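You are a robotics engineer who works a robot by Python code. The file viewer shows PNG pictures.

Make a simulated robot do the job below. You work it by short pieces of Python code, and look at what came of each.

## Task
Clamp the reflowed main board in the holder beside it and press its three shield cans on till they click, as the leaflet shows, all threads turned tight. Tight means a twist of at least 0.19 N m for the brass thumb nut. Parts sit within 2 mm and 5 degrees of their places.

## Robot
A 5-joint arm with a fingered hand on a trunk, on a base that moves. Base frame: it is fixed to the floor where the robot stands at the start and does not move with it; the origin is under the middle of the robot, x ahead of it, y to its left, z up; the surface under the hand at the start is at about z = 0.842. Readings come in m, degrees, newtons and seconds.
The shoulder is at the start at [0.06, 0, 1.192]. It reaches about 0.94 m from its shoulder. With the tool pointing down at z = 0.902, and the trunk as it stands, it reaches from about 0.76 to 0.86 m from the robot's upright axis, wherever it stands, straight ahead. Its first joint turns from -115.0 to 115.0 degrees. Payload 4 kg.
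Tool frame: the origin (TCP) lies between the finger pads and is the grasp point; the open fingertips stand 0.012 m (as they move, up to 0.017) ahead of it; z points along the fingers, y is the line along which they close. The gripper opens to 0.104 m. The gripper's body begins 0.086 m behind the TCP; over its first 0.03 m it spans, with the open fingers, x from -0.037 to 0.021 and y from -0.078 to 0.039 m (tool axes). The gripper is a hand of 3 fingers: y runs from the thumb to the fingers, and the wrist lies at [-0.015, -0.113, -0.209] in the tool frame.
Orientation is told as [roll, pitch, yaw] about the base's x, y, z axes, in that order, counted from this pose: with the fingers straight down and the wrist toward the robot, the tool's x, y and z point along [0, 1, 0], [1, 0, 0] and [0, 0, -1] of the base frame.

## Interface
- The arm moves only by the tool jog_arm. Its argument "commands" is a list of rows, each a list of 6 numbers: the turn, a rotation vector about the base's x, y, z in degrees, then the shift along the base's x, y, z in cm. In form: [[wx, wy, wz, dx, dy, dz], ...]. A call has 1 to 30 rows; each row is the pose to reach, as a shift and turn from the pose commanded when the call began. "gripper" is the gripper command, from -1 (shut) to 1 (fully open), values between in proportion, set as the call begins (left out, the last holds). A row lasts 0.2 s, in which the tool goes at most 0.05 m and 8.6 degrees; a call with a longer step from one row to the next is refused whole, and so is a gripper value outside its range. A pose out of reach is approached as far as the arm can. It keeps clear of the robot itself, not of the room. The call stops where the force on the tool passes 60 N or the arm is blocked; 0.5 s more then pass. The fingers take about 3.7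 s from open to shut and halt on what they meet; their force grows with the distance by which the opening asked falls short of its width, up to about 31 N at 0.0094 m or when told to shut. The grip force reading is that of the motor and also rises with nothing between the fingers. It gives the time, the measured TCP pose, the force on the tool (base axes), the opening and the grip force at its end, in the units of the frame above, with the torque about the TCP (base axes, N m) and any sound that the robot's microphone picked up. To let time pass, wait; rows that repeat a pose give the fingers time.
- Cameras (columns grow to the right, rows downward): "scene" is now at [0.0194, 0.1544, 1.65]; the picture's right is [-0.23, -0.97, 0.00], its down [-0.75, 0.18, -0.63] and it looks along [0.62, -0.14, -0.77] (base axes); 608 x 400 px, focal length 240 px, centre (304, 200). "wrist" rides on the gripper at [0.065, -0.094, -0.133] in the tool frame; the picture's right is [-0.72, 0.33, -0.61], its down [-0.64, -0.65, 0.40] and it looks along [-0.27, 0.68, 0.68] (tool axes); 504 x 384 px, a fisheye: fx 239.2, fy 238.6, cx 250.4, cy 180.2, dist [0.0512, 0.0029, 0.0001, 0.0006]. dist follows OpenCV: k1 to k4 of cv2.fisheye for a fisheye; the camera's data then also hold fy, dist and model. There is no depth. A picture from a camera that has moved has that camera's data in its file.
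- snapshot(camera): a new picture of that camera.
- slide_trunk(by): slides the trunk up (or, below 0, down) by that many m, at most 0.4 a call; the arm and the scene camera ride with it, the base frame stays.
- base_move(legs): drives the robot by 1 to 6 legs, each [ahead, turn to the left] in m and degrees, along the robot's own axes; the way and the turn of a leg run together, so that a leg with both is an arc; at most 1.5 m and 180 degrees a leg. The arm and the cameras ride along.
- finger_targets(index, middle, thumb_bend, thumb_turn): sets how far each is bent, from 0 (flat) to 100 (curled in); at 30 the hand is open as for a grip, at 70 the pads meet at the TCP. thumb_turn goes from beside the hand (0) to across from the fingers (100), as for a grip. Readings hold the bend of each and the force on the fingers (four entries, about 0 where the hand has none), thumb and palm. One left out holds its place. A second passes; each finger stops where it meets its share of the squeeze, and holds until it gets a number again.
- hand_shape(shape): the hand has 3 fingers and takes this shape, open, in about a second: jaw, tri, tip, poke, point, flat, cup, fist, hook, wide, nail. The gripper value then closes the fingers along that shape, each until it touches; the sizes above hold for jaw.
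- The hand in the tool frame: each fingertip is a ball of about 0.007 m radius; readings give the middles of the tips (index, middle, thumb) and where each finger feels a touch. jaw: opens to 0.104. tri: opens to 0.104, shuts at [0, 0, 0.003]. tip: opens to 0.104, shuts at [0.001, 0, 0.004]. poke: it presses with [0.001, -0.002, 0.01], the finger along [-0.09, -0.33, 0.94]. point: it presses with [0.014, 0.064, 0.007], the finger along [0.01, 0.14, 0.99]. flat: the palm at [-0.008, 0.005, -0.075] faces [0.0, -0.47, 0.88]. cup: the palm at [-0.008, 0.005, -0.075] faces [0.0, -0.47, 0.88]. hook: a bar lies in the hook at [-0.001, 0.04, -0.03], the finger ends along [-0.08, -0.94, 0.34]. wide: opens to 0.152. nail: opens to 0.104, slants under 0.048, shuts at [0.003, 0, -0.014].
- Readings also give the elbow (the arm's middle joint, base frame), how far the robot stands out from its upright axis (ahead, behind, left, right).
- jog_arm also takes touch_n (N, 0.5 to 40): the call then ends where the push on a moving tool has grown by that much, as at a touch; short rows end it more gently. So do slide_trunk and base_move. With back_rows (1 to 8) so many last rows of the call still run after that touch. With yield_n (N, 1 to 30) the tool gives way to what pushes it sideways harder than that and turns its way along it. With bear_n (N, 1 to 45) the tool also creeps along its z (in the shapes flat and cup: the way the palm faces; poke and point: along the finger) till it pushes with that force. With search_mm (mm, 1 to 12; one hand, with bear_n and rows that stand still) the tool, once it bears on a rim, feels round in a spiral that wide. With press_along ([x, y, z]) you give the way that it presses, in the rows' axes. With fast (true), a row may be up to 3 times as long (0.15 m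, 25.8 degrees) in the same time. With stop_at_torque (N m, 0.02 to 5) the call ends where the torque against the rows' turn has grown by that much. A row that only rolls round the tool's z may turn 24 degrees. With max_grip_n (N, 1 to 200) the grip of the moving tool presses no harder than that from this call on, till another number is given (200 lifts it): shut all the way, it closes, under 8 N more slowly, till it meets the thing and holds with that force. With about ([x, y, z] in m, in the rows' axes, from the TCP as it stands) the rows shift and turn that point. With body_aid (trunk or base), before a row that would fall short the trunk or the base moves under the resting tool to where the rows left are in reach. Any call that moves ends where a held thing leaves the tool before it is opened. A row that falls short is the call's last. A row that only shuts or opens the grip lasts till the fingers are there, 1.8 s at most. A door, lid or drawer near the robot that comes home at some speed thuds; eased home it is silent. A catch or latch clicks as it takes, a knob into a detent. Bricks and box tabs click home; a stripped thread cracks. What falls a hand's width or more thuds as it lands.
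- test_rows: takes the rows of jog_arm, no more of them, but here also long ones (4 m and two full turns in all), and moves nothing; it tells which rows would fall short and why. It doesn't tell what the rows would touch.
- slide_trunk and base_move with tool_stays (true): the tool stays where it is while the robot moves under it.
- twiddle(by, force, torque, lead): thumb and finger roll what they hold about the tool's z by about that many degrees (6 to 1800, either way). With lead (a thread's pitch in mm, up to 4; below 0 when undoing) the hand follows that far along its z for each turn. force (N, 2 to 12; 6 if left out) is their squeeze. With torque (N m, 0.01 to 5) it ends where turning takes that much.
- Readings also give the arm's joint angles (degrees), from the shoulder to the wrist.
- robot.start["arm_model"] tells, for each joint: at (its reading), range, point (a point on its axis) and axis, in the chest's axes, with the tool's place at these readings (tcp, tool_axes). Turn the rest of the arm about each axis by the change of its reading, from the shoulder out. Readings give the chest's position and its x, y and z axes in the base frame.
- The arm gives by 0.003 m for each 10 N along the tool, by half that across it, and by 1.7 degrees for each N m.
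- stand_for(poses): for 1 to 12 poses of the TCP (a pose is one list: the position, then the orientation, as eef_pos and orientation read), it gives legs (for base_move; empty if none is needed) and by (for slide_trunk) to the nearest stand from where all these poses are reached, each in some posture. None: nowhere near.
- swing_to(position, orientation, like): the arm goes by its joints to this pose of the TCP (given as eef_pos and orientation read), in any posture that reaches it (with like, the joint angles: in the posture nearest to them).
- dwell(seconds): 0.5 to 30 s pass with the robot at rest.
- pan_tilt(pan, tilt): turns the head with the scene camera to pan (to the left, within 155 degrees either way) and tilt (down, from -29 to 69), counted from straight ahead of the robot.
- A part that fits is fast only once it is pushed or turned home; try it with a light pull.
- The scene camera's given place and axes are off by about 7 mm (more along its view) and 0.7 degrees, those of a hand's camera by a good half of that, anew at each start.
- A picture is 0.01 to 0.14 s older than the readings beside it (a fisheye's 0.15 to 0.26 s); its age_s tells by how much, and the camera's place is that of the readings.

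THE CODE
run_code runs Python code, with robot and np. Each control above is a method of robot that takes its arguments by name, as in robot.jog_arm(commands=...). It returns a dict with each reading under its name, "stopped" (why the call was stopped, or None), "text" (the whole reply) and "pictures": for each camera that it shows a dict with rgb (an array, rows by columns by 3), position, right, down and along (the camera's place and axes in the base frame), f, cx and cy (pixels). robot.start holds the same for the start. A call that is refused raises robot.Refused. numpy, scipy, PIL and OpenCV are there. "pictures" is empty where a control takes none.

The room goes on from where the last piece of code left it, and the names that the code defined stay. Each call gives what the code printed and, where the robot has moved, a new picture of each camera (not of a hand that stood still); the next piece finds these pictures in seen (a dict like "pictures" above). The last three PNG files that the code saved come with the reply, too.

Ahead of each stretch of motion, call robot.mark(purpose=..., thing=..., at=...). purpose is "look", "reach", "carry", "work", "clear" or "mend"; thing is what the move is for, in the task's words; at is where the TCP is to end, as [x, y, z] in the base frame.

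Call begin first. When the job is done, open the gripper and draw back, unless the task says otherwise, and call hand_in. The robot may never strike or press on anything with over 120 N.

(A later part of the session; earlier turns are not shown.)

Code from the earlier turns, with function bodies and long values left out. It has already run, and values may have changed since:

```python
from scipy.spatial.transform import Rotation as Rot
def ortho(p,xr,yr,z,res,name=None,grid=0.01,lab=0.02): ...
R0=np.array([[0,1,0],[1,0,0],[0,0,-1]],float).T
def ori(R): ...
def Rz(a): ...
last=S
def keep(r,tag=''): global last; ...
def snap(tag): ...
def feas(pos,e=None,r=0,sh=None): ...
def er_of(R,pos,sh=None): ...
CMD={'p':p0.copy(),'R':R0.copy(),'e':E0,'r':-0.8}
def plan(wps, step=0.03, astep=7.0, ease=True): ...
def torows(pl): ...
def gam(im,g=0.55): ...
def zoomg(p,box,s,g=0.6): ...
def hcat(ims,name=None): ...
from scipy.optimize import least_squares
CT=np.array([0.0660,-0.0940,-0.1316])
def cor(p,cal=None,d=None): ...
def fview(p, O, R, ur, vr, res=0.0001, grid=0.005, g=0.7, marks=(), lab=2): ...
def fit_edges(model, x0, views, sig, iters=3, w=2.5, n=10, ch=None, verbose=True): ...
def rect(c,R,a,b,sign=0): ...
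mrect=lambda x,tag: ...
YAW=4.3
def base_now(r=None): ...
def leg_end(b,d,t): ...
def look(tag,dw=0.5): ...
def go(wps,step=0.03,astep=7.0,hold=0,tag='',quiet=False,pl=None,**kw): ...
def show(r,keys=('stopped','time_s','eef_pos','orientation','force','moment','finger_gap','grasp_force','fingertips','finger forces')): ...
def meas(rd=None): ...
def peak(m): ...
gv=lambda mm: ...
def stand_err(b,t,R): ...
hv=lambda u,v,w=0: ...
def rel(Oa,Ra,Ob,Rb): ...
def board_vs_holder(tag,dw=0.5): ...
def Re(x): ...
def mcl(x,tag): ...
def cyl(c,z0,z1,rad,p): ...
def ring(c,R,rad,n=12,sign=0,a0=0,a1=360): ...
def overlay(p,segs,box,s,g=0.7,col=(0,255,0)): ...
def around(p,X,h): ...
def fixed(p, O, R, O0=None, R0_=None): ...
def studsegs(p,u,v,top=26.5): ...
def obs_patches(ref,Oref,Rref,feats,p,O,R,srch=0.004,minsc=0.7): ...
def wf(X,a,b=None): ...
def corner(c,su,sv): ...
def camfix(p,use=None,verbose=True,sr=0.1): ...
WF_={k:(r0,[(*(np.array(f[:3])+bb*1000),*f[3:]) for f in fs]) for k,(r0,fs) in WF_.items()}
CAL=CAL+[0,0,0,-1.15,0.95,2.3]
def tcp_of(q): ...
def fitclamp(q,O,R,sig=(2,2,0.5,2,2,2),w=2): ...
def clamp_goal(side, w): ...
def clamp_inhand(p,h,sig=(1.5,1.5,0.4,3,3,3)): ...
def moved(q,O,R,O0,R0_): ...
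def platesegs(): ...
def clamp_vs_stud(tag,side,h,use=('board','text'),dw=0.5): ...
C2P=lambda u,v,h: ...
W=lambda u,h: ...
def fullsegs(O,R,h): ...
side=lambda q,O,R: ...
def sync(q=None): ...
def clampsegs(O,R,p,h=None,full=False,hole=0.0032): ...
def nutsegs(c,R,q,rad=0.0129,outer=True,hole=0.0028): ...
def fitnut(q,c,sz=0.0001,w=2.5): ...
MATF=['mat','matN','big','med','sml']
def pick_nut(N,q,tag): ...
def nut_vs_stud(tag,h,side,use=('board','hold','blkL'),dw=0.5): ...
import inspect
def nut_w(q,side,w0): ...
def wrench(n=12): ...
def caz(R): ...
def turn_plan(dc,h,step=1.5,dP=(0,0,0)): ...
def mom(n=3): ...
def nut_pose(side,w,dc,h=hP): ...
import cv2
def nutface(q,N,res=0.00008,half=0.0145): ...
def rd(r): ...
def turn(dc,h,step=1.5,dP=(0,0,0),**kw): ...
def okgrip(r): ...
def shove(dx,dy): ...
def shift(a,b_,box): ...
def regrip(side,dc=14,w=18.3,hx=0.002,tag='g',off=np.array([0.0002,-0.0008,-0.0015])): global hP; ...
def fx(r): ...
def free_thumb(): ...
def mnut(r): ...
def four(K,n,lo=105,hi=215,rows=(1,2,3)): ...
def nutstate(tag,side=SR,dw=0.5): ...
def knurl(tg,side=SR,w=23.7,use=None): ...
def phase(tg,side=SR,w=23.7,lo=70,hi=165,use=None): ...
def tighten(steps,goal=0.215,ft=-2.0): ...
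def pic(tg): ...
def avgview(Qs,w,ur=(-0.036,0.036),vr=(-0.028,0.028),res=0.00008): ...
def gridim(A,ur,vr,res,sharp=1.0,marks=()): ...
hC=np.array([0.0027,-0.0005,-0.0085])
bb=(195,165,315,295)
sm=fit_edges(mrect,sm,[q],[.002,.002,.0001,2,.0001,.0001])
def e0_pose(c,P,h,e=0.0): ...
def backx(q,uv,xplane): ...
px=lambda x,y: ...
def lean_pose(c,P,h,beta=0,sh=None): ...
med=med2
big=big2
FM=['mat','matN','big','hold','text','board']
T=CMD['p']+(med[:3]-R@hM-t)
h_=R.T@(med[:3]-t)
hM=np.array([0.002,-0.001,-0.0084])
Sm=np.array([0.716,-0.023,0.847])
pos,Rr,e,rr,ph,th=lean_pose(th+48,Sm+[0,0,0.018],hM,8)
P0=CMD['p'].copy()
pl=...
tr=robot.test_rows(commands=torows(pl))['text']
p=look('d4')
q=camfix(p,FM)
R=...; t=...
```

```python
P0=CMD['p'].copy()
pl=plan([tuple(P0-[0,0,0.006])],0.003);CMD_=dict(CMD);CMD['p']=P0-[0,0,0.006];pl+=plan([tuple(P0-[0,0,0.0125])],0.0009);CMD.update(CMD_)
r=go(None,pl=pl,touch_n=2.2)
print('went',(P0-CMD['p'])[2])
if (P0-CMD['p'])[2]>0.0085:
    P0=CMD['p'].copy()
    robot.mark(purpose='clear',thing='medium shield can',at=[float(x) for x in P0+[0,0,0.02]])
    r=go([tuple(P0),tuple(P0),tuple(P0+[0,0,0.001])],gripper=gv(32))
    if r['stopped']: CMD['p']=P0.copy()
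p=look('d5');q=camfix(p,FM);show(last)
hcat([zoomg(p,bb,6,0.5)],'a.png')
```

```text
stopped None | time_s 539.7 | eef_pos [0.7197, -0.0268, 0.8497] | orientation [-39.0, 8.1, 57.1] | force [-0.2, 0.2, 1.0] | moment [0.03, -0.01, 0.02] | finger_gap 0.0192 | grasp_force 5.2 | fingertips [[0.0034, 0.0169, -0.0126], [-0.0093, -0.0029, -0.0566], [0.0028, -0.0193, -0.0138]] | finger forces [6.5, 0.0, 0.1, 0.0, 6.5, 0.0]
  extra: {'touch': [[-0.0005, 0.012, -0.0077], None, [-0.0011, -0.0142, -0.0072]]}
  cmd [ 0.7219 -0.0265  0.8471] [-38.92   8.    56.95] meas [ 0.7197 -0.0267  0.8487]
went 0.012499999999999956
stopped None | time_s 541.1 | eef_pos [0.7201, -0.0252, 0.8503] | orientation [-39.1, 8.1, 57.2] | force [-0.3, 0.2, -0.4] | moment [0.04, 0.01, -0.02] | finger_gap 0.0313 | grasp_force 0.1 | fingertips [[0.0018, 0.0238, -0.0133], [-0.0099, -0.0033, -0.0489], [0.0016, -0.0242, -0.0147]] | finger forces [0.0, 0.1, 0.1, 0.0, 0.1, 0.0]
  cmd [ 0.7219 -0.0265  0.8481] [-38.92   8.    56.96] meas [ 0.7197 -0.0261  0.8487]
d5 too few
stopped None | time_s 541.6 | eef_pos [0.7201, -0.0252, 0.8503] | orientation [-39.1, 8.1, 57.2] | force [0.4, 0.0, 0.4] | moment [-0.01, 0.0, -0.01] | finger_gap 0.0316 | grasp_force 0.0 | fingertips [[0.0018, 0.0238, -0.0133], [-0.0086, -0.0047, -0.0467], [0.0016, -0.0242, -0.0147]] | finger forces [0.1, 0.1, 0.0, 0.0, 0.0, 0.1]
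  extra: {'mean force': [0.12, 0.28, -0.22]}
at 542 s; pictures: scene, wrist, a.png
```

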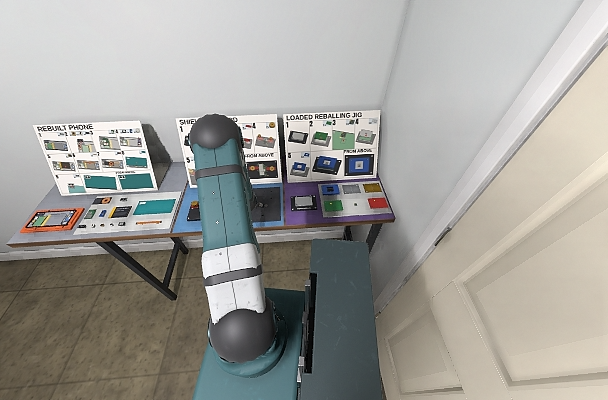

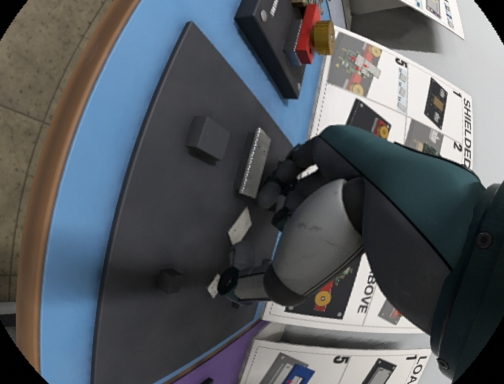

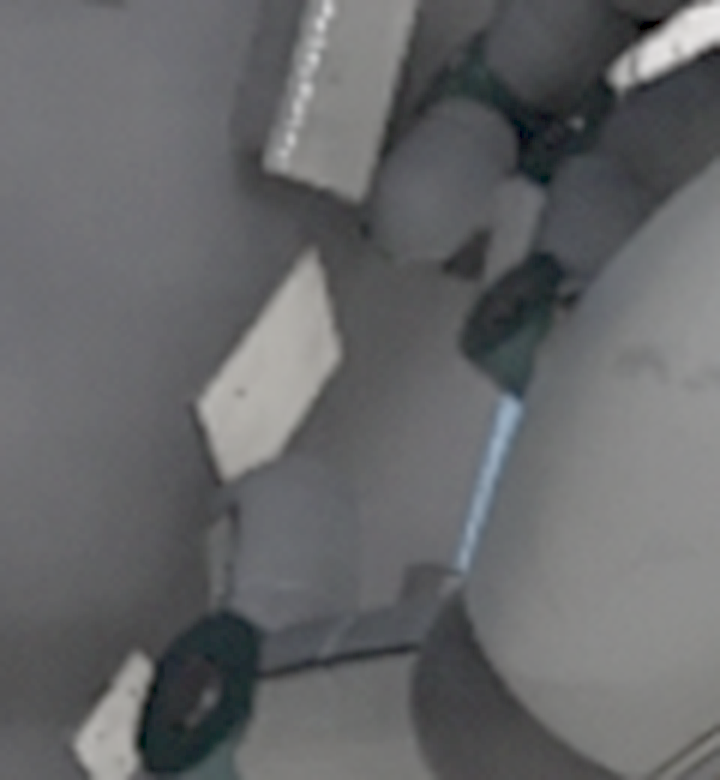

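```python
hB=np.array([0.0005,-0.0012,-0.0090])
pos,Rr,e,rr,ph,th=lean_pose(big[3],big[:3]+[0,0,0.008],hB,-1);print(ph,th)
robot.mark(purpose='reach',thing='big shield can',at=[float(x) for x in pos-[0,0,0.008]])
P0=CMD['p'].copy();off=np.array([0.0015,-0.0006,-0.0015]);pos=pos+off
r=go([tuple(P0+[0,0,0.010]),(*(P0+[-0.003,0.005,0.026]),CMD['e']-2,CMD['r']+12),(*(pos+[0.003,-0.006,0.018]),e,rr-5),(*(pos+[0,0,0.008]),e,rr),tuple(pos)],0.02,astep=7.5,gripper=gv(27))
p=look('e0');q=camfix(p,FM);t,R=tcp_of(q);print(t,ori(R))
m_=fit_edges(mrect,big,[q],[.002,.002,.00005,2,.0001,.0001]);print('can in tool',(R.T@(m_[:3]-t)*1000).round(1))
T=CMD['p']+(m_[:3]-R@hB-t)
r=go([tuple(T+[0,0,0.003]),tuple(T)],0.003,quiet=True)
p=look('e1');q=camfix(p,FM);t,R=tcp_of(q);h_=R.T@(m_[:3]-t);print('can in tool',(h_*1000).round(2))
if -0.0095<h_[2]<-0.0085:
    r=go([tuple(T)],hold=1,gripper=-1,max_grip_n=5)
    p=look('e2');q=camfix(p,['mat','matN','hold','text','board']);t,R=tcp_of(q);show(last)
hcat([overlay(q,mrect(big,0),bb,6),zoomg(p,bb,6,0.6)],'a.png')
```

```text
6.570482933870775 12.885196110429971
stopped None | time_s 544.7 | eef_pos [0.6991, 0.0206, 0.8535] | orientation [6.4, -1.1, 4.8] | force [0.4, 0.4, -0.2] | moment [0.0, -0.01, 0.01] | finger_gap 0.0268 | grasp_force 0.0 | fingertips [[0.0016, 0.0212, -0.0134], [-0.0086, -0.0047, -0.0467], [0.0032, -0.0206, -0.015]] | finger forces [0.1, 0.0, 0.0, 0.0, 0.1, 0.0]
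  cmd [0.7004 0.0185 0.8527] [ 6.57 -1.    4.34] meas [0.6986 0.0197 0.8531]
e0 n 14 rms 0.20 [ 0.06  0.09  0.11  0.97  0.28 -0.03]
[0.69850989 0.02003499 0.85409708] [ 6.4788868  -0.97980044  4.77583159]
n 35 rms px 0.23 x [0.6974, 0.0185, 0.8552, 4.6823, 0.0205, 0.0424] sd [0.0001, 0.0001, 0.0001, 0.2441, 0.0001, 0.0001]
can in tool [-1.3 -1.2 -1.3]
e1 n 12 rms 0.18 [ 0.03  0.27 -0.03  0.8   0.46 -0.34]
can in tool [ 1.32 -0.73 -8.75]
stopped None | time_s 548.2 | eef_pos [0.6991, 0.0186, 0.8459] | orientation [6.3, -1.3, 4.7] | force [-0.5, -0.3, 0.9] | moment [0.0, -0.03, 0.01] | finger_gap 0.0143 | grasp_force 5.3 | fingertips [[0.003, 0.0141, -0.0132], [-0.0085, -0.0045, -0.0537], [0.0032, -0.0162, -0.0145]] | finger forces [6.4, 0.0, 0.0, 0.0, 6.7, 0.0]
  extra: {'mean force': [-0.08, -0.15, 0.41], 'touch': [[-0.0003, 0.009, -0.0078], None, [-0.0004, -0.0106, -0.0066]]}
  cmd [0.7006 0.0177 0.8449] [ 6.57 -1.    4.25] meas [0.6986 0.0177 0.8452]
e2 n 11 rms 0.20 [ 0.02  0.24 -0.01  0.74  0.46 -0.36]
stopped None | time_s 548.7 | eef_pos [0.6991, 0.0186, 0.8459] | orientation [6.3, -1.3, 4.7] | force [-1.0, -1.2, 0.6] | moment [0.02, -0.02, 0.01] | finger_gap 0.0142 | grasp_force 4.5 | fingertips [[0.003, 0.0141, -0.0132], [-0.009, -0.0032, -0.0564], [0.0032, -0.0162, -0.0145]] | finger forces [6.6, 0.0, 0.1, 0.0, 6.8, 0.1]
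  extra: {'mean force': [-0.29, -0.3, 0.27], 'touch': [[-0.0013, 0.0094, -0.0076], None, [-0.0008, -0.0104, -0.008]]}
at 549 s; pictures: scene, wrist, a.png
```

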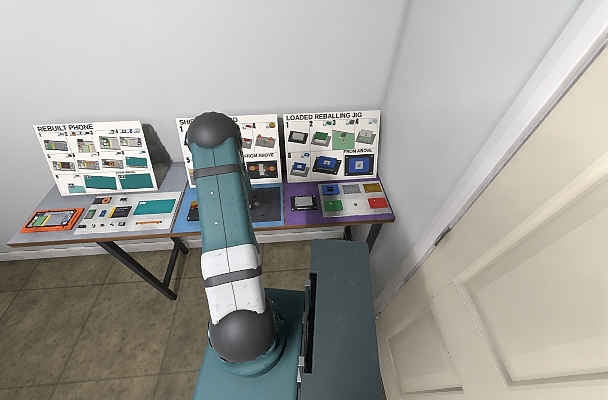

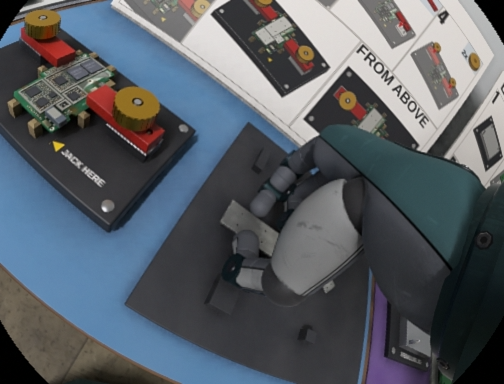

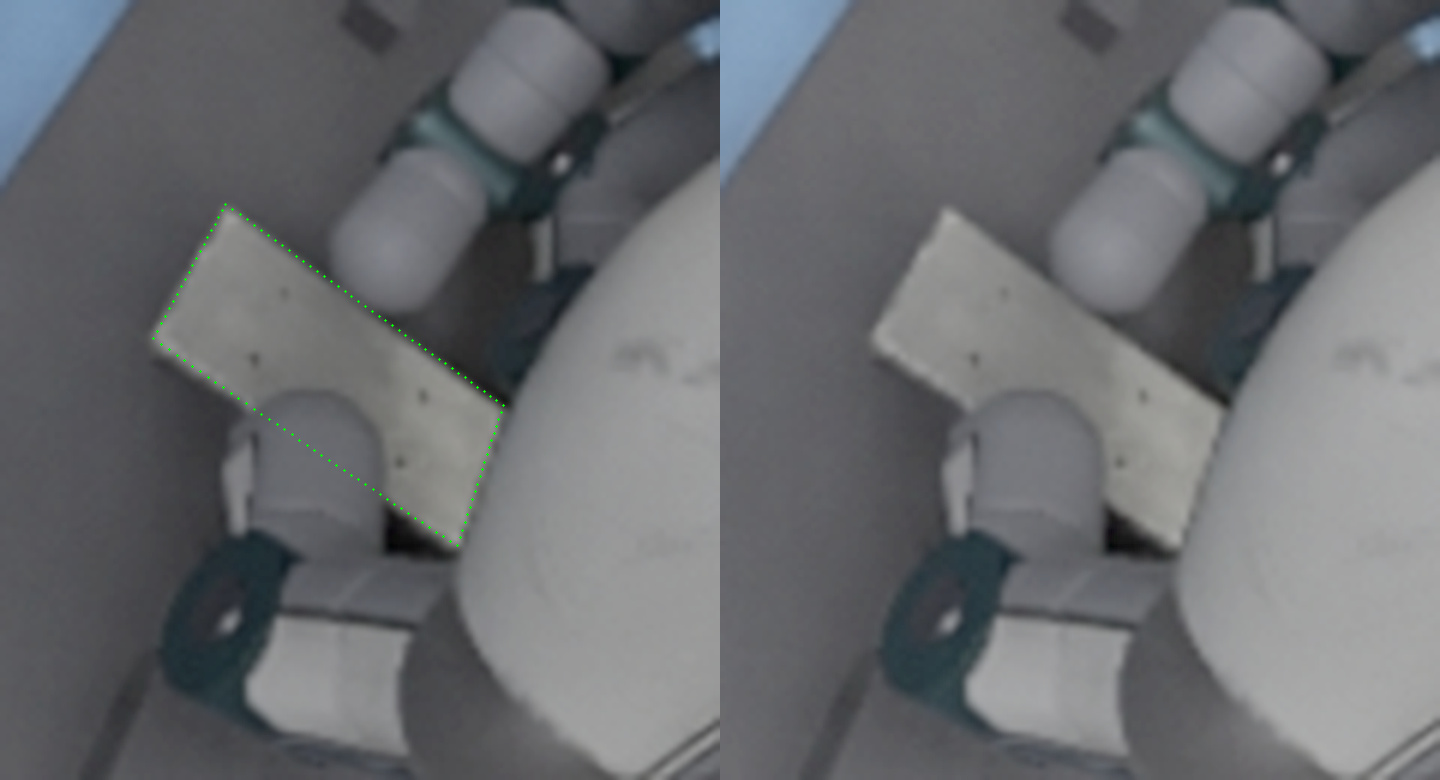

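```python
FM=['mat','matN','hold','text','board']
q4=camfix(pic('d4'),FM+['big']);q5=cor(pic('d5'))
ims=[]
for qq in (q4,q5,q):
    ims.append(gam(ortho(qq,(0.62,0.77),(-0.13,0.02),0.849,0.00025),0.55))
hcat(ims,'a.png')
def findcan(qq,c,a,b_,z=0.849,half=0.03,thr=None):
    res=0.0002;im=np.asarray(fview(qq,[c[0],c[1],z],0.0,(-half,half),(-half,half),res,0,1.0)).astype(float).mean(2)
    thr=thr or (np.median(im)+np.percentile(im,99))/2;m=(im>thr).astype(np.uint8);n,l,st,ce=cv2.connectedComponentsWithStats(m)
    k=1+np.argmin([abs(np.log(st[i,4]*res*res/(a*b_)))+np.hypot(*(ce[i]-half/res))*res/0.02 for i in range(1,n)]);I,J=np.nonzero(l==k)
    P=np.stack([c[0]+half-(I+.5)*res,c[1]+half-(J+.5)*res],1);(cx,cy),(w_,h_),an=cv2.minAreaRect((P*1000).astype(np.float32));return cx,cy,w_,h_,an
print(findcan(q4,(0.705,-0.063),0.013,0.014,half=0.018));print(findcan(q5,(0.718,-0.023),0.026,0.02,half=0.022))
```

```text
d4 n 3 rms 0.17 [ 0.03  0.01 -0.01  0.75 -0.69 -0.45]
(704.185791015625, -64.92782592773438, 12.976086616516113, 14.493058204650879, 54.9040641784668)
(715.7507934570312, -23.63643455505371, 25.915258407592773, 20.278900146484375, 54.32341384887695)
at 549 s; pictures: a.png
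```

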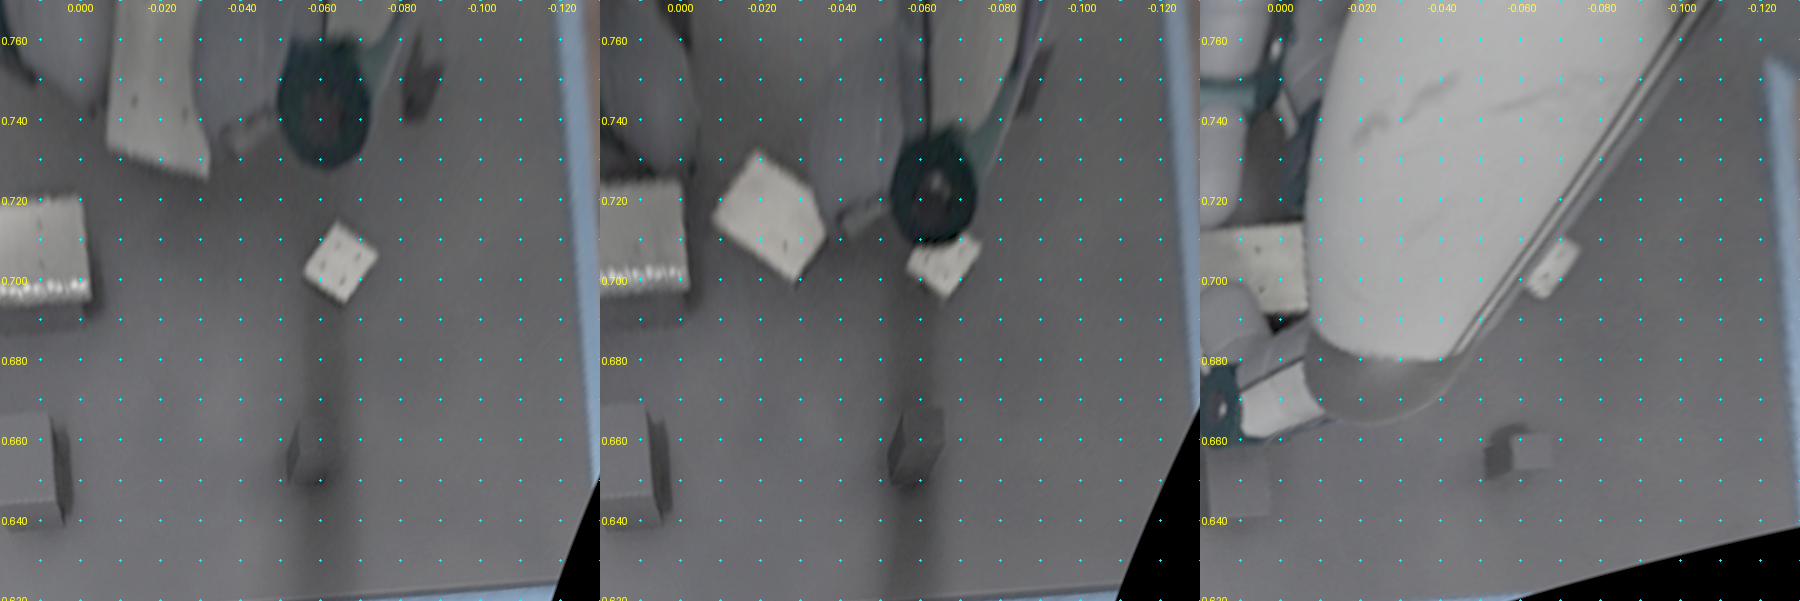

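```python
hB=np.array([0.0013,-0.0007,-0.0080])
Sb=np.array([0.662,-0.025,0.847]);th=caz(feas(Sb))
pos,Rr,e,rr,ph,th=lean_pose(th+49,Sb+[0,0,0.026],hB,9);print(ph,th,caz(Rr),e,rr,pos+Rr@CT)
P0=CMD['p'].copy()
pl=plan([tuple(P0+[0,0,0.004]),tuple(P0+[0,0,0.014]),(*(P0+[-0.005,-0.006,0.028]),CMD['e'],CMD['r']-8),(*(pos+[0.008,0.008,0.012]),e-5,rr+20),(*pos,e,rr)],0.02,astep=7)
tr=robot.test_rows(commands=torows(pl))['text'];print(tr)
if tr.startswith('every row'):
    robot.mark(purpose='carry',thing='big shield can',at=[float(x) for x in pos-[0,0,0.012]])
    r=go(None,pl=pl)
    p=look('e3');show(last);q=cor(p);t,R=tcp_of(q);print(t,ori(R),'can',t+R@hB)
    hcat([zoomg(p,bb,6,0.5)],'a.png')
```

```text
-38.66400758330616 13.554106250848085 58.67937492924061 44.75707513380159 -61.20623238450915 [ 0.50953481 -0.02982483  0.94299305]
every row is in reach
fingertips at the last pose, as now bent (base frame): [[0.664, -0.009, 0.875], [0.643, -0.008, 0.919], [0.648, -0.033, 0.881]]
stopped None | time_s 552.1 | eef_pos [0.6657, -0.0274, 0.8688] | orientation [-38.9, 9.0, 58.7] | force [0.6, -0.4, 0.3] | moment [0.0, -0.02, -0.01] | finger_gap 0.0134 | grasp_force 4.6 | fingertips [[0.003, 0.0141, -0.0132], [-0.009, -0.0032, -0.0564], [0.002, -0.0168, -0.0137]] | finger forces [6.0, 0.0, 0.0, 0.0, 5.9, 0.0]
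  extra: {'touch': [[-0.0014, 0.0093, -0.0069], None, [-0.0015, -0.0105, -0.0074]]}
  cmd [ 0.6671 -0.0283  0.8675] [-38.66   9.    58.68] meas [ 0.6658 -0.0283  0.8682]
stopped None | time_s 552.6 | eef_pos [0.6658, -0.0273, 0.8687] | orientation [-38.9, 9.0, 58.7] | force [-0.2, 0.0, 0.8] | moment [0.0, -0.03, 0.02] | finger_gap 0.0134 | grasp_force 4.9 | fingertips [[0.003, 0.0141, -0.0132], [-0.009, -0.0032, -0.0564], [0.002, -0.0168, -0.0137]] | finger forces [5.9, 0.0, 0.1, 0.0, 5.9, 0.0]
  extra: {'mean force': [-0.19, 0.11, -0.19], 'touch': [[-0.0012, 0.0092, -0.0066], None, [-0.0007, -0.0109, -0.0072]]}
[ 0.66576255 -0.0279129   0.87003672] [-38.83584245   9.06174033  58.8373654 ] can [ 0.66068694 -0.02465444  0.87549571]
at 553 s; pictures: scene, wrist, a.png
```

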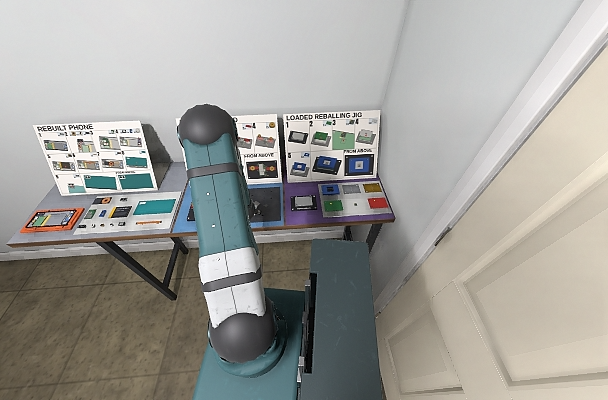

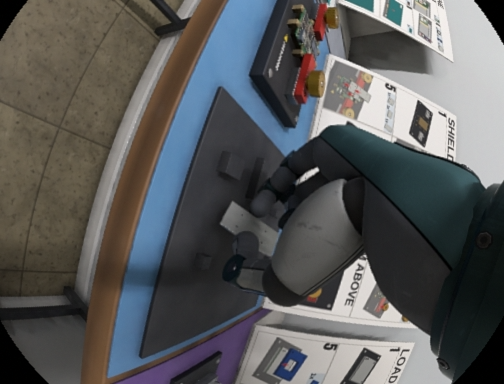

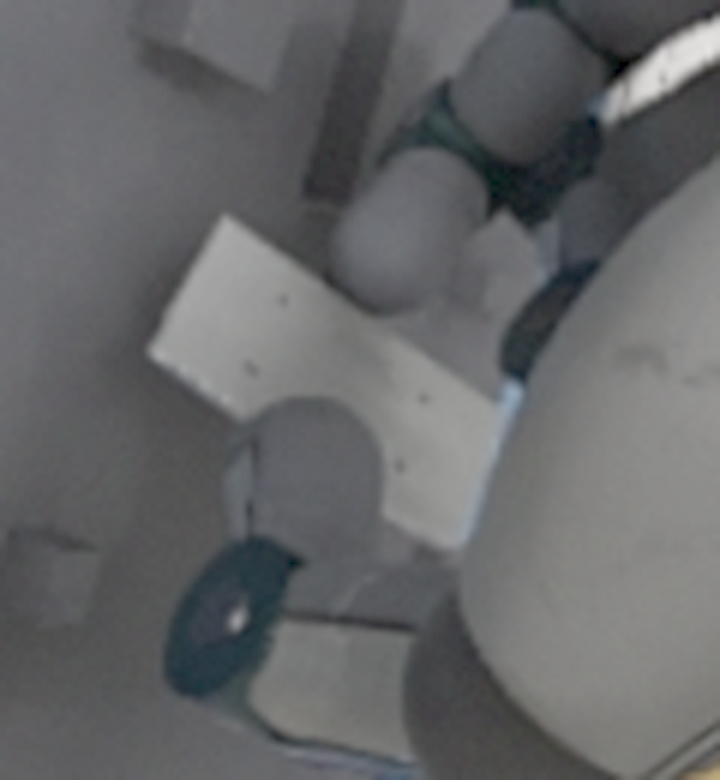

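```python
P0=CMD['p'].copy()
pl=plan([tuple(P0-[0,0,0.008])],0.004);CMD_=dict(CMD);CMD['p']=P0-[0,0,0.008];pl+=plan([tuple(P0-[0,0,0.0175])],0.0012);CMD.update(CMD_)
r=go(None,pl=pl,touch_n=2.2)
print('went',(P0-CMD['p'])[2]);imA=zoomg(snap('e4'),bb,6,0.5)
if (P0-CMD['p'])[2]>0.0115:
    P0=CMD['p'].copy()
    robot.mark(purpose='clear',thing='big shield can',at=[float(x) for x in P0+[0,0,0.02]])
    r=go([tuple(P0),tuple(P0),tuple(P0+[0,0,0.001])],gripper=gv(26))
    if r['stopped']: CMD['p']=P0.copy()
p=look('e5');show(last);q=cor(p)
hcat([imA,zoomg(p,bb,6,0.5)],'a.png');gam(ortho(q,(0.62,0.77),(-0.10,0.05),0.849,0.00025),0.55).save('b.png')
```

```text
stopped None | time_s 554.9 | eef_pos [0.6643, -0.027, 0.8514] | orientation [-38.8, 9.1, 58.8] | force [0.1, 0.0, 1.4] | moment [0.05, -0.02, -0.01] | finger_gap 0.0134 | grasp_force 4.9 | fingertips [[0.0028, 0.0125, -0.0142], [-0.009, -0.0032, -0.0564], [0.002, -0.0168, -0.0137]] | finger forces [6.0, 0.0, 0.1, 0.0, 6.5, 0.0]
  extra: {'touch': [[-0.0016, 0.0079, -0.0079], None, [-0.0014, -0.0113, -0.0064]]}
  cmd [ 0.6671 -0.0283  0.85  ] [-38.66   9.    58.67] meas [ 0.6644 -0.0278  0.8506]
went 0.01749999999999996
stopped None | time_s 556.4 | eef_pos [0.664, -0.0269, 0.8522] | orientation [-38.8, 9.1, 58.8] | force [-0.1, -0.2, 0.2] | moment [-0.01, -0.03, -0.03] | finger_gap 0.0259 | grasp_force 0.0 | fingertips [[0.0021, 0.0197, -0.0132], [-0.0093, -0.0036, -0.0487], [0.0021, -0.0205, -0.015]] | finger forces [0.1, 0.0, 0.1, 0.0, 0.0, 0.0]
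  cmd [ 0.6671 -0.0283  0.851 ] [-38.66   9.    58.68] meas [ 0.6641 -0.0278  0.8512]
stopped None | time_s 556.9 | eef_pos [0.664, -0.0269, 0.8523] | orientation [-38.8, 9.1, 58.8] | force [0.7, -1.1, -0.2] | moment [-0.02, 0.0, 0.03] | finger_gap 0.0259 | grasp_force 0.0 | fingertips [[0.0021, 0.0197, -0.0132], [-0.0093, -0.0036, -0.0487], [0.0021, -0.0205, -0.015]] | finger forces [0.1, 0.0, 0.0, 0.0, 0.0, 0.1]
  extra: {'mean force': [-0.35, -0.18, -0.03]}
at 557 s; pictures: scene, wrist, a.png, b.png
```

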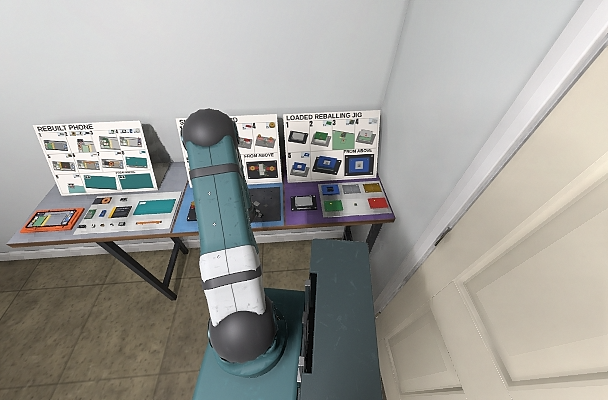

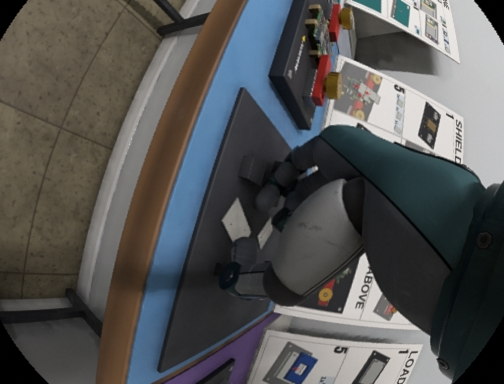

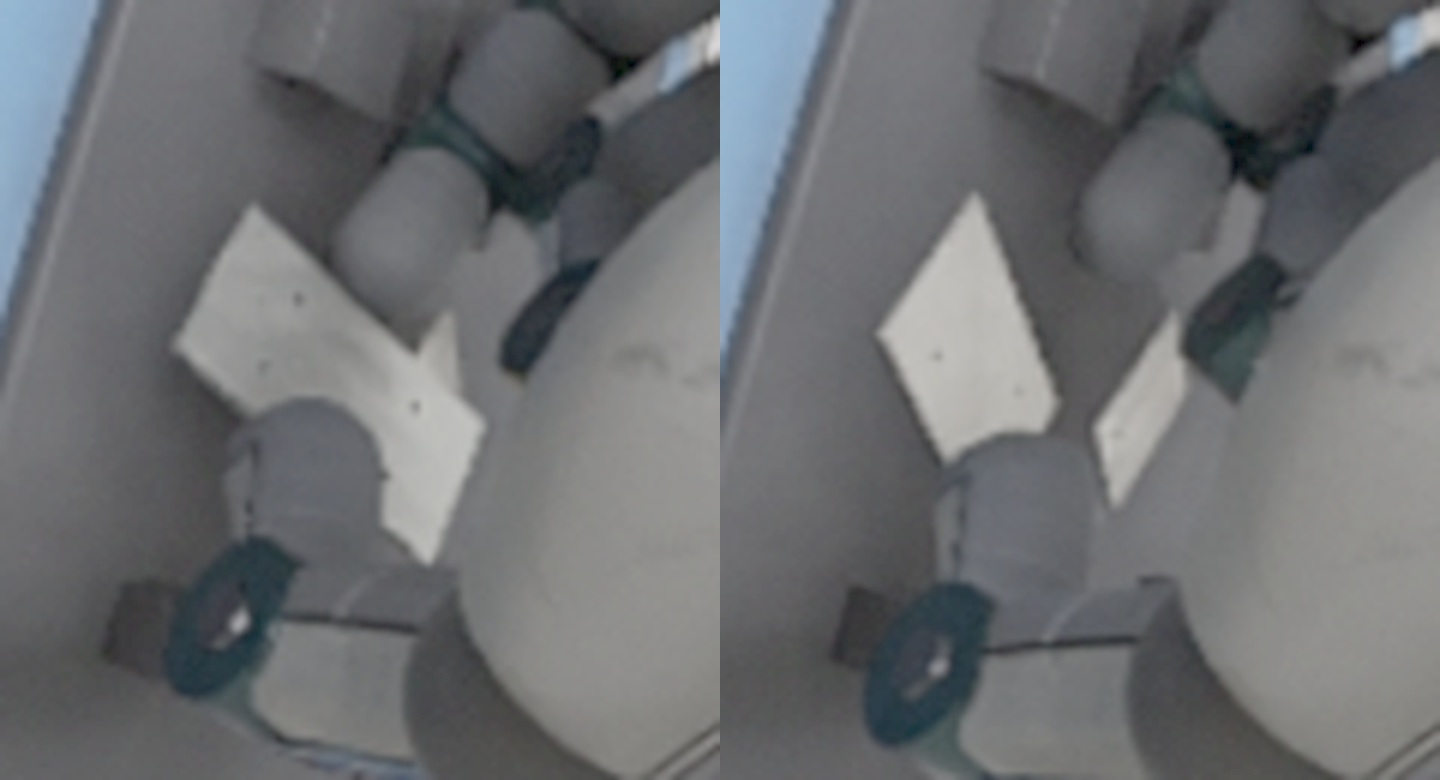

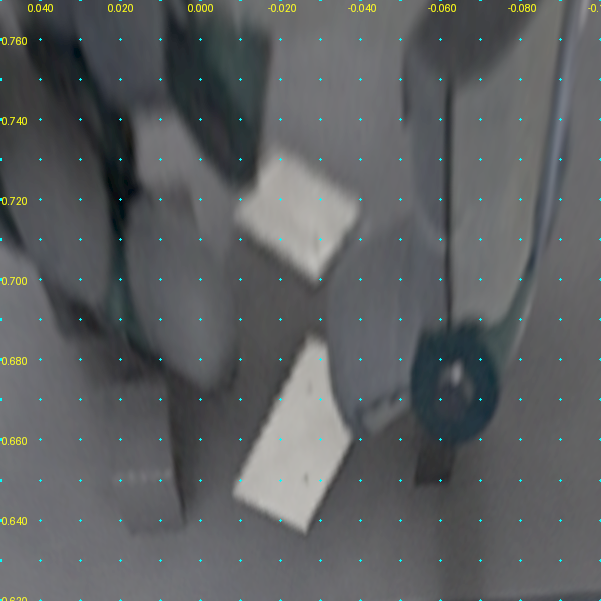

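```python
sml=np.array([0.7042,-0.0649,0.8490,-35.1,0.0142,0.0131]);med=np.array([0.7158,-0.0236,0.8490,-35.7,0.0198,0.0259]);big=np.array([0.661,-0.027,0.8490,-27,0.0423,0.0205])
robot.mark(purpose='reach',thing='small shield can',at=[0.703,-0.067,0.840])
P0=CMD['p'].copy()
r=go([tuple(P0+[0,0,0.010]),(*(P0+[0.005,-0.005,0.030]),35,-45),(0.695,-0.058,0.905,0.0,15)],0.02,astep=7.5,gripper=gv(19))
b0=base_now();Pp=hv(-2.8,-9.9,2)-Rz(YAW)@R0@hC
s=least_squares(lambda x:[stand_err(leg_end(b0,x[0],0),Pp,Rz(YAW)@R0)[0]+0.7],[0.23]);print(s.x,leg_end(b0,s.x[0],0))
r=keep(robot.base_move(legs=[[float(s.x[0]),0]],tool_stays=True),'drive');show(r);print(base_now(),r['joint angles'])
pm,Rm=meas();e_,r_,th=er_of(Rm,pm);print(pm,CMD['p'],ori(Rm),ori(CMD['R']),e_,r_,th)
```

```text
stopped None | time_s 560.2 | eef_pos [0.6916, -0.0557, 0.9064] | orientation [0.1, 36.8, -10.3] | force [0.6, -1.0, 0.7] | moment [-0.02, 0.0, 0.02] | finger_gap 0.0191 | grasp_force 0.1 | fingertips [[0.0025, 0.0171, -0.0125], [-0.0088, -0.0039, -0.0474], [0.0015, -0.0187, -0.0153]] | finger forces [0.0, 0.0, 0.0, 0.1, 0.1, 0.0]
  cmd [ 0.695 -0.058  0.905] [ -0.    37.   -10.32] meas [ 0.6923 -0.057   0.906 ]
[0.23672492] [1.78930860e-01 5.05253872e-02 8.47329503e+01]
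stopped None | time_s 565.3 | eef_pos [0.692, -0.06, 0.9062] | orientation [0.0, 36.8, -10.4] | force [0.3, 0.4, 0.1] | moment [-0.03, -0.03, 0.0] | finger_gap 0.0191 | grasp_force 0.0 | fingertips [[0.0025, 0.0171, -0.0125], [-0.0088, -0.0039, -0.0474], [0.0015, -0.0187, -0.0153]] | finger forces [0.0, 0.1, 0.1, 0.0, 0.1, 0.1]
[1.79800000e-01 5.13000000e-02 8.46349049e+01] [104.0, 53.0, 0.0, 81.9, 0.0, 44.9, -9.1]
[ 0.69255994 -0.05848973  0.90622469] [ 0.695 -0.058  0.905] [ -0.03844553  36.80352063 -10.35611797] [-4.81804613e-05  3.69958774e+01 -1.03175037e+01] 0.1943300059852823 -9.14997727945269 -19.483012235448836
at 565 s; pictures: scene, wrist
```

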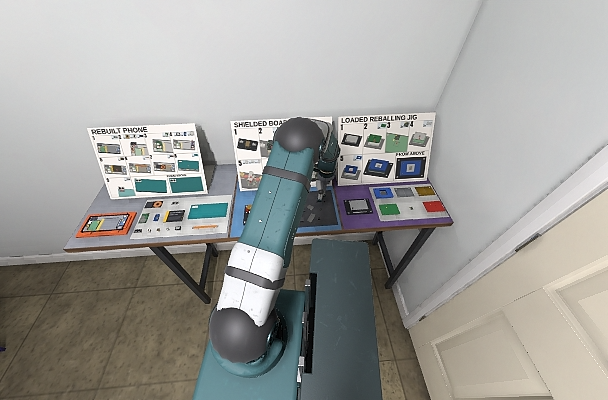

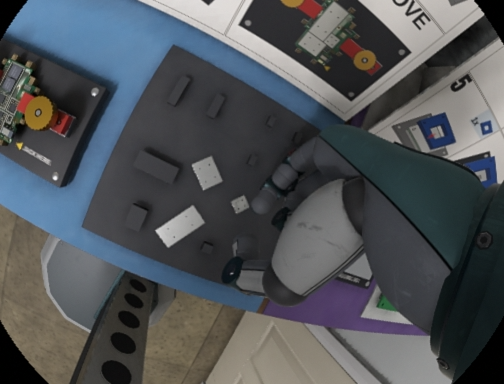

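```python
e_,r_,th=er_of(CMD['R'],CMD['p']);CMD.update(e=e_,r=r_);print(e_,r_,np.degrees(Rot.from_matrix(feas(CMD['p'],e_,r_)@CMD['R'].T).magnitude()))
p=look('f0');q=camfix(p,FM);t,R=tcp_of(q);print(t-CMD['p'])
def fitcan(q,x,w=2.5): return fit_edges(mrect,x,[q],[.002,.002,.00005,4,.0001,.0001],w=w)
sml=fitcan(q,fitcan(q,sml,4));med=fitcan(q,fitcan(q,med,4));big=fitcan(q,fitcan(q,big,4))
overlay(q,mrect(sml,0)+mrect(med,0)+mrect(big,0),(140,140,270,260),6).save('b.png')
hS=np.array([0.001,-0.0015,-0.0090])
pos,Rr,e,rr,ph,th=lean_pose(sml[3],sml[:3]+[0,0,0.010],hS,-1.5);print(ph,th)
pos=pos+off
r=go([(*(pos+[0,0,0.025]),e-8,rr-4),(*(pos+[0,0,0.008]),e,rr),tuple(pos)],0.02,astep=7.5)
p=look('f1');q=camfix(p,FM);t,R=tcp_of(q);print(t,ori(R),last['joint angles'])
sm=fitcan(q,sml);print('can in tool',(R.T@(sm[:3]-t)*1000).round(1))
hcat([overlay(q,mrect(sm,0),bb,6),zoomg(p,bb,6,0.6)],'a.png')
```

```text
-0.000460005071440165 -9.037127760222416 0.00010693594702245865
f0 n 8 rms 0.04 [-0.02  0.03 -0.07 -1.05 -0.33 -0.14]
[-0.00278235 -0.00230145  0.00283884]
n 40 rms px 0.12 x [0.706, -0.0653, 0.849, -35.3223, 0.0143, 0.0133] sd [0.0001, 0.0001, 0.0001, 0.6839, 0.0001, 0.0001]
n 40 rms px 0.11 x [0.706, -0.0653, 0.849, -35.3164, 0.0143, 0.0133] sd [0.0001, 0.0001, 0.0, 0.6841, 0.0001, 0.0001]
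n 40 rms px 0.12 x [0.716, -0.0235, 0.849, -35.6006, 0.0198, 0.0257] sd [0.0, 0.0, 0.0001, 0.386, 0.0001, 0.0001]
n 40 rms px 0.12 x [0.716, -0.0235, 0.849, -35.6003, 0.0199, 0.0256] sd [0.0, 0.0, 0.0, 0.3811, 0.0001, 0.0001]
n 40 rms px 0.09 x [0.6611, -0.0262, 0.849, -27.3339, 0.0423, 0.0203] sd [0.0, 0.0, 0.0001, 0.2618, 0.0001, 0.0001]
n 40 rms px 0.09 x [0.6611, -0.0262, 0.849, -27.3217, 0.0423, 0.0202] sd [0.0, 0.0, 0.0, 0.2553, 0.0001, 0.0001]
11.428979193764592 -21.04023060854682
stopped None | time_s 568.0 | eef_pos [0.7077, -0.0671, 0.8491] | orientation [11.4, -1.9, -35.5] | force [0.2, 0.0, 0.0] | moment [0.01, -0.01, 0.03] | finger_gap 0.0191 | grasp_force 0.0 | fingertips [[0.0025, 0.0171, -0.0125], [-0.0088, -0.0039, -0.0474], [0.0015, -0.0187, -0.0153]] | finger forces [0.0, 0.1, 0.1, 0.0, 0.0, 0.0]
  cmd [ 0.7094 -0.0662  0.8485] [ 11.43  -1.5  -35.32] meas [ 0.7067 -0.0679  0.8498]
f1 too few
Traceback (most recent call last):
  File "code157", line 10, in <module>
    p=look('f1');q=camfix(p,FM);t,R=tcp_of(q);print(t,ori(R),last['joint angles'])
                                    ~~~~~~^^^
  File "code46", line 16, in tcp_of
    Rq=camR(q).T@Rot.from_rotvec(np.radians(CAL[:3])).as_matrix()@RCT;return q['position']-Rq@(CT+CAL[3:]/1000),Rq
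       ~~~~^^^
  File "code2", line 5, in camR
    M=np.array([p['right'],p['down'],p['along']],float)
                ~^^^^^^^^^
TypeError: 'NoneType' object is not subscriptable
at 569 s; pictures: scene, wrist, b.png
```

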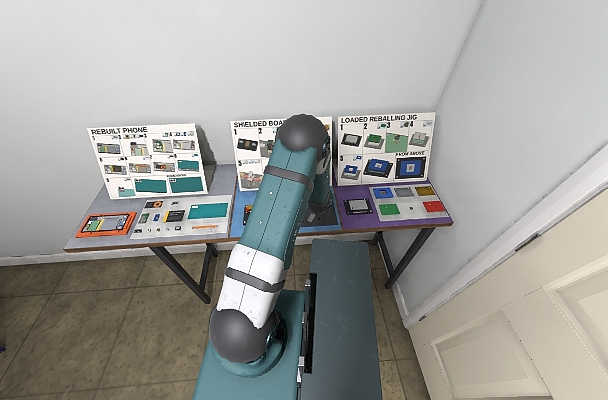

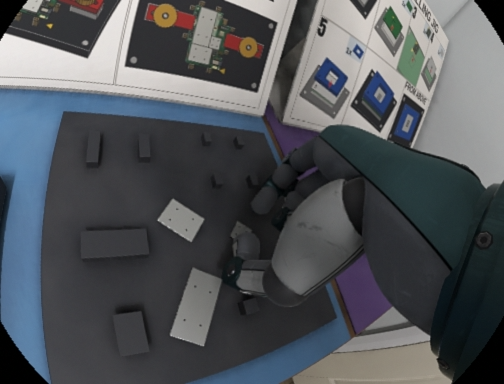

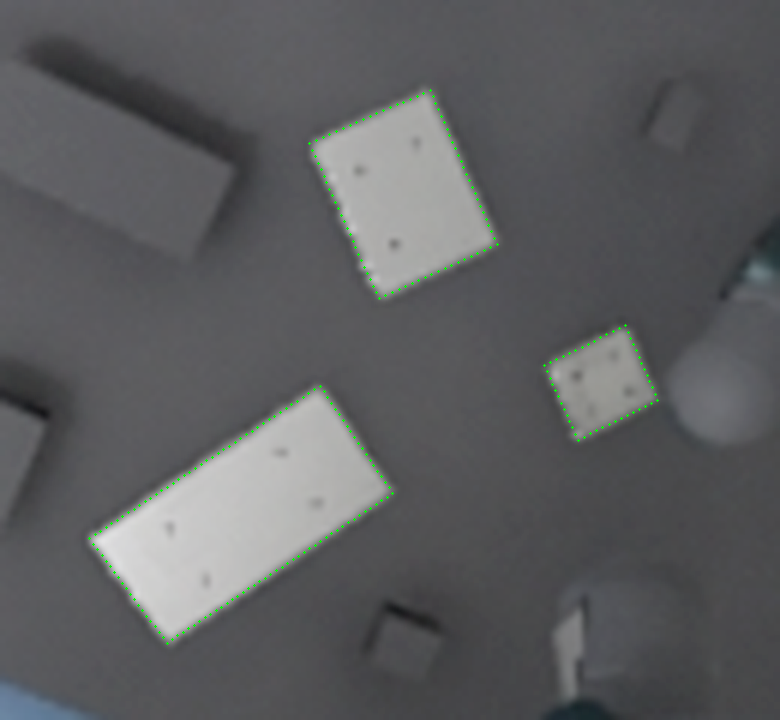

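```python
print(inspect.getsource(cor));print({k:(v[0],len(v[1])) for k,v in WF_.items()})
qf0=camfix(pic('f0'),FM)
Qm=[qf0,camfix(pic('k1'),MATF+['hold'],verbose=False),camfix(pic('s4'),['mat','matN','big','med','hold'],verbose=False),camfix(pic('s0'),MATF+['hold'],verbose=False),camfix(pic('d0'),FM+['big','med'],verbose=False)]
matm=lambda x,tag:[(A_,B_,-1,2,30) for A_,B_,_ in rect(x[:3],x[3],x[4],x[5])]
MAT=np.array([0.7155,-0.036,0.8475,4.3,0.189,0.189])
for w_ in (8,3): MAT=fit_edges(matm,MAT,Qm,[.004,.004,.0005,1,.006,.006],w=w_)
def edgefix(p,segs,verbose=True):
    q0=cor(p)
    x=fit_edges(lambda x,tag:[(s_[0]-x,s_[1]-x,*s_[2:]) for s_ in segs],[0,0,0],[q0],[.004]*3,w=5,iters=4,verbose=verbose)
    return cor(p,CAL,np.r_[0,0,0,x*1000])
p=pic('f1');q=edgefix(p,matm(MAT,0)+mrect(big,0)+mrect(med,0));t,R=tcp_of(q);print(t,meas()[0],last['joint angles'])
sm=fitcan(q,sml);print('can in tool',(R.T@(sm[:3]-t)*1000).round(1),(R.T@(sml[:3]-t)*1000).round(1))
overlay(q,matm(MAT,0)+mrect(big,0)+mrect(med,0)+mrect(sml,0),(20,90,380,384),3).save('b.png')
hcat([overlay(q,mrect(sml,0),bb,6),zoomg(p,bb,6,0.6)],'a.png')
```

```text
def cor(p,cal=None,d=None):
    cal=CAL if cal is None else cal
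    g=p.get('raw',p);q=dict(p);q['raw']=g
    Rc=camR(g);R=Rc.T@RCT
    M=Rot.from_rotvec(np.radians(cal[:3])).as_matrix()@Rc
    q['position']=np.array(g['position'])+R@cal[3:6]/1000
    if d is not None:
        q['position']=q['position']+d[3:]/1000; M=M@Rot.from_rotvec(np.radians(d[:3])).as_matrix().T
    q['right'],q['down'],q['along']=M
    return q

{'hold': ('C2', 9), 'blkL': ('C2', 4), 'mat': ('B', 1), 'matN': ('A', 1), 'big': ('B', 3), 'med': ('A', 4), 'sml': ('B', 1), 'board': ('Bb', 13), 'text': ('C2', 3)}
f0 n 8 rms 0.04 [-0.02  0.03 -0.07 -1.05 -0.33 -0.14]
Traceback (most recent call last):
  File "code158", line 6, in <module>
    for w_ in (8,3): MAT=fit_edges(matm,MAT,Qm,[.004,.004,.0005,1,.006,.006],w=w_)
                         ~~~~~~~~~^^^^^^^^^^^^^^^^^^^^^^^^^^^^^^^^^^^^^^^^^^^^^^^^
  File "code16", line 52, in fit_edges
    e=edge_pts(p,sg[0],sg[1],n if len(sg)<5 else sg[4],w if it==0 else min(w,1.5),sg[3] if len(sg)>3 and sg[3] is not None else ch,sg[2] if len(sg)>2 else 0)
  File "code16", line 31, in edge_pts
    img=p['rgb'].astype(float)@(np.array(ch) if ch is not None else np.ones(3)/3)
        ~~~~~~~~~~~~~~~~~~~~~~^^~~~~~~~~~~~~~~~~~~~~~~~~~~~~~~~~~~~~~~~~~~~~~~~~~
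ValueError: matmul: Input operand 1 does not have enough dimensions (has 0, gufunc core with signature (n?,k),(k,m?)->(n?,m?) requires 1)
at 569 s; pictures: none, as the robot has not moved
```

```python
matm=lambda x,tag:[(A_,B_,-1,(-1,0,1),30) for A_,B_,_ in rect(x[:3],x[3],x[4],x[5])]
for w_ in (8,3): MAT=fit_edges(matm,MAT,Qm,[.004,.004,.0005,1,.006,.006],w=w_)
def edgefix(p,segs,verbose=True):
    q0=cor(p)
    x=fit_edges(lambda x,tag:[(s_[0]-x,s_[1]-x,*s_[2:]) for s_ in segs],[0,0,0],[q0],[.004]*3,w=5,iters=4,verbose=verbose)
    return cor(p,CAL,np.r_[0,0,0,x*1000])
p=pic('f1');q=edgefix(p,matm(MAT,0)+mrect(big,0)+mrect(med,0));t,R=tcp_of(q);print(t,meas()[0],last['joint angles'])
sm=fitcan(q,sml);print('can in tool',(R.T@(sm[:3]-t)*1000).round(1),(R.T@(sml[:3]-t)*1000).round(1))
overlay(q,matm(MAT,0)+mrect(big,0)+mrect(med,0)+mrect(sml,0),(20,90,380,384),3).save('b.png')
hcat([overlay(q,mrect(sml,0),bb,6),zoomg(p,bb,6,0.6)],'a.png')
```

```text
n 442 rms px 0.22 x [0.7158, -0.0327, 0.8453, 4.3489, 0.1912, 0.1908] sd [0.0, 0.0, 0.0, 0.0186, 0.0001, 0.0001]
n 442 rms px 0.22 x [0.7158, -0.0327, 0.8453, 4.3488, 0.1912, 0.1908] sd [0.0, 0.0, 0.0, 0.0186, 0.0001, 0.0001]
n 165 rms px 0.31 x [-0.0002, -0.0009, 0.0004] sd [0.0, 0.0, 0.0]
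[ 0.706392   -0.06813282  0.85133581] [ 0.70640279 -0.06779483  0.84976139] [106.0, 50.5, 0.0, 113.3, 0.0, -24.0, 17.8]
n 28 rms px 0.37 x [0.7059, -0.0655, 0.849, -36.0855, 0.0143, 0.0129] sd [0.0001, 0.0001, 0.0001, 0.743, 0.0001, 0.0002]
can in tool [ 1.4 -2.   2.6] [ 1.6 -2.   2.6]
at 569 s; pictures: b.png, a.png
```

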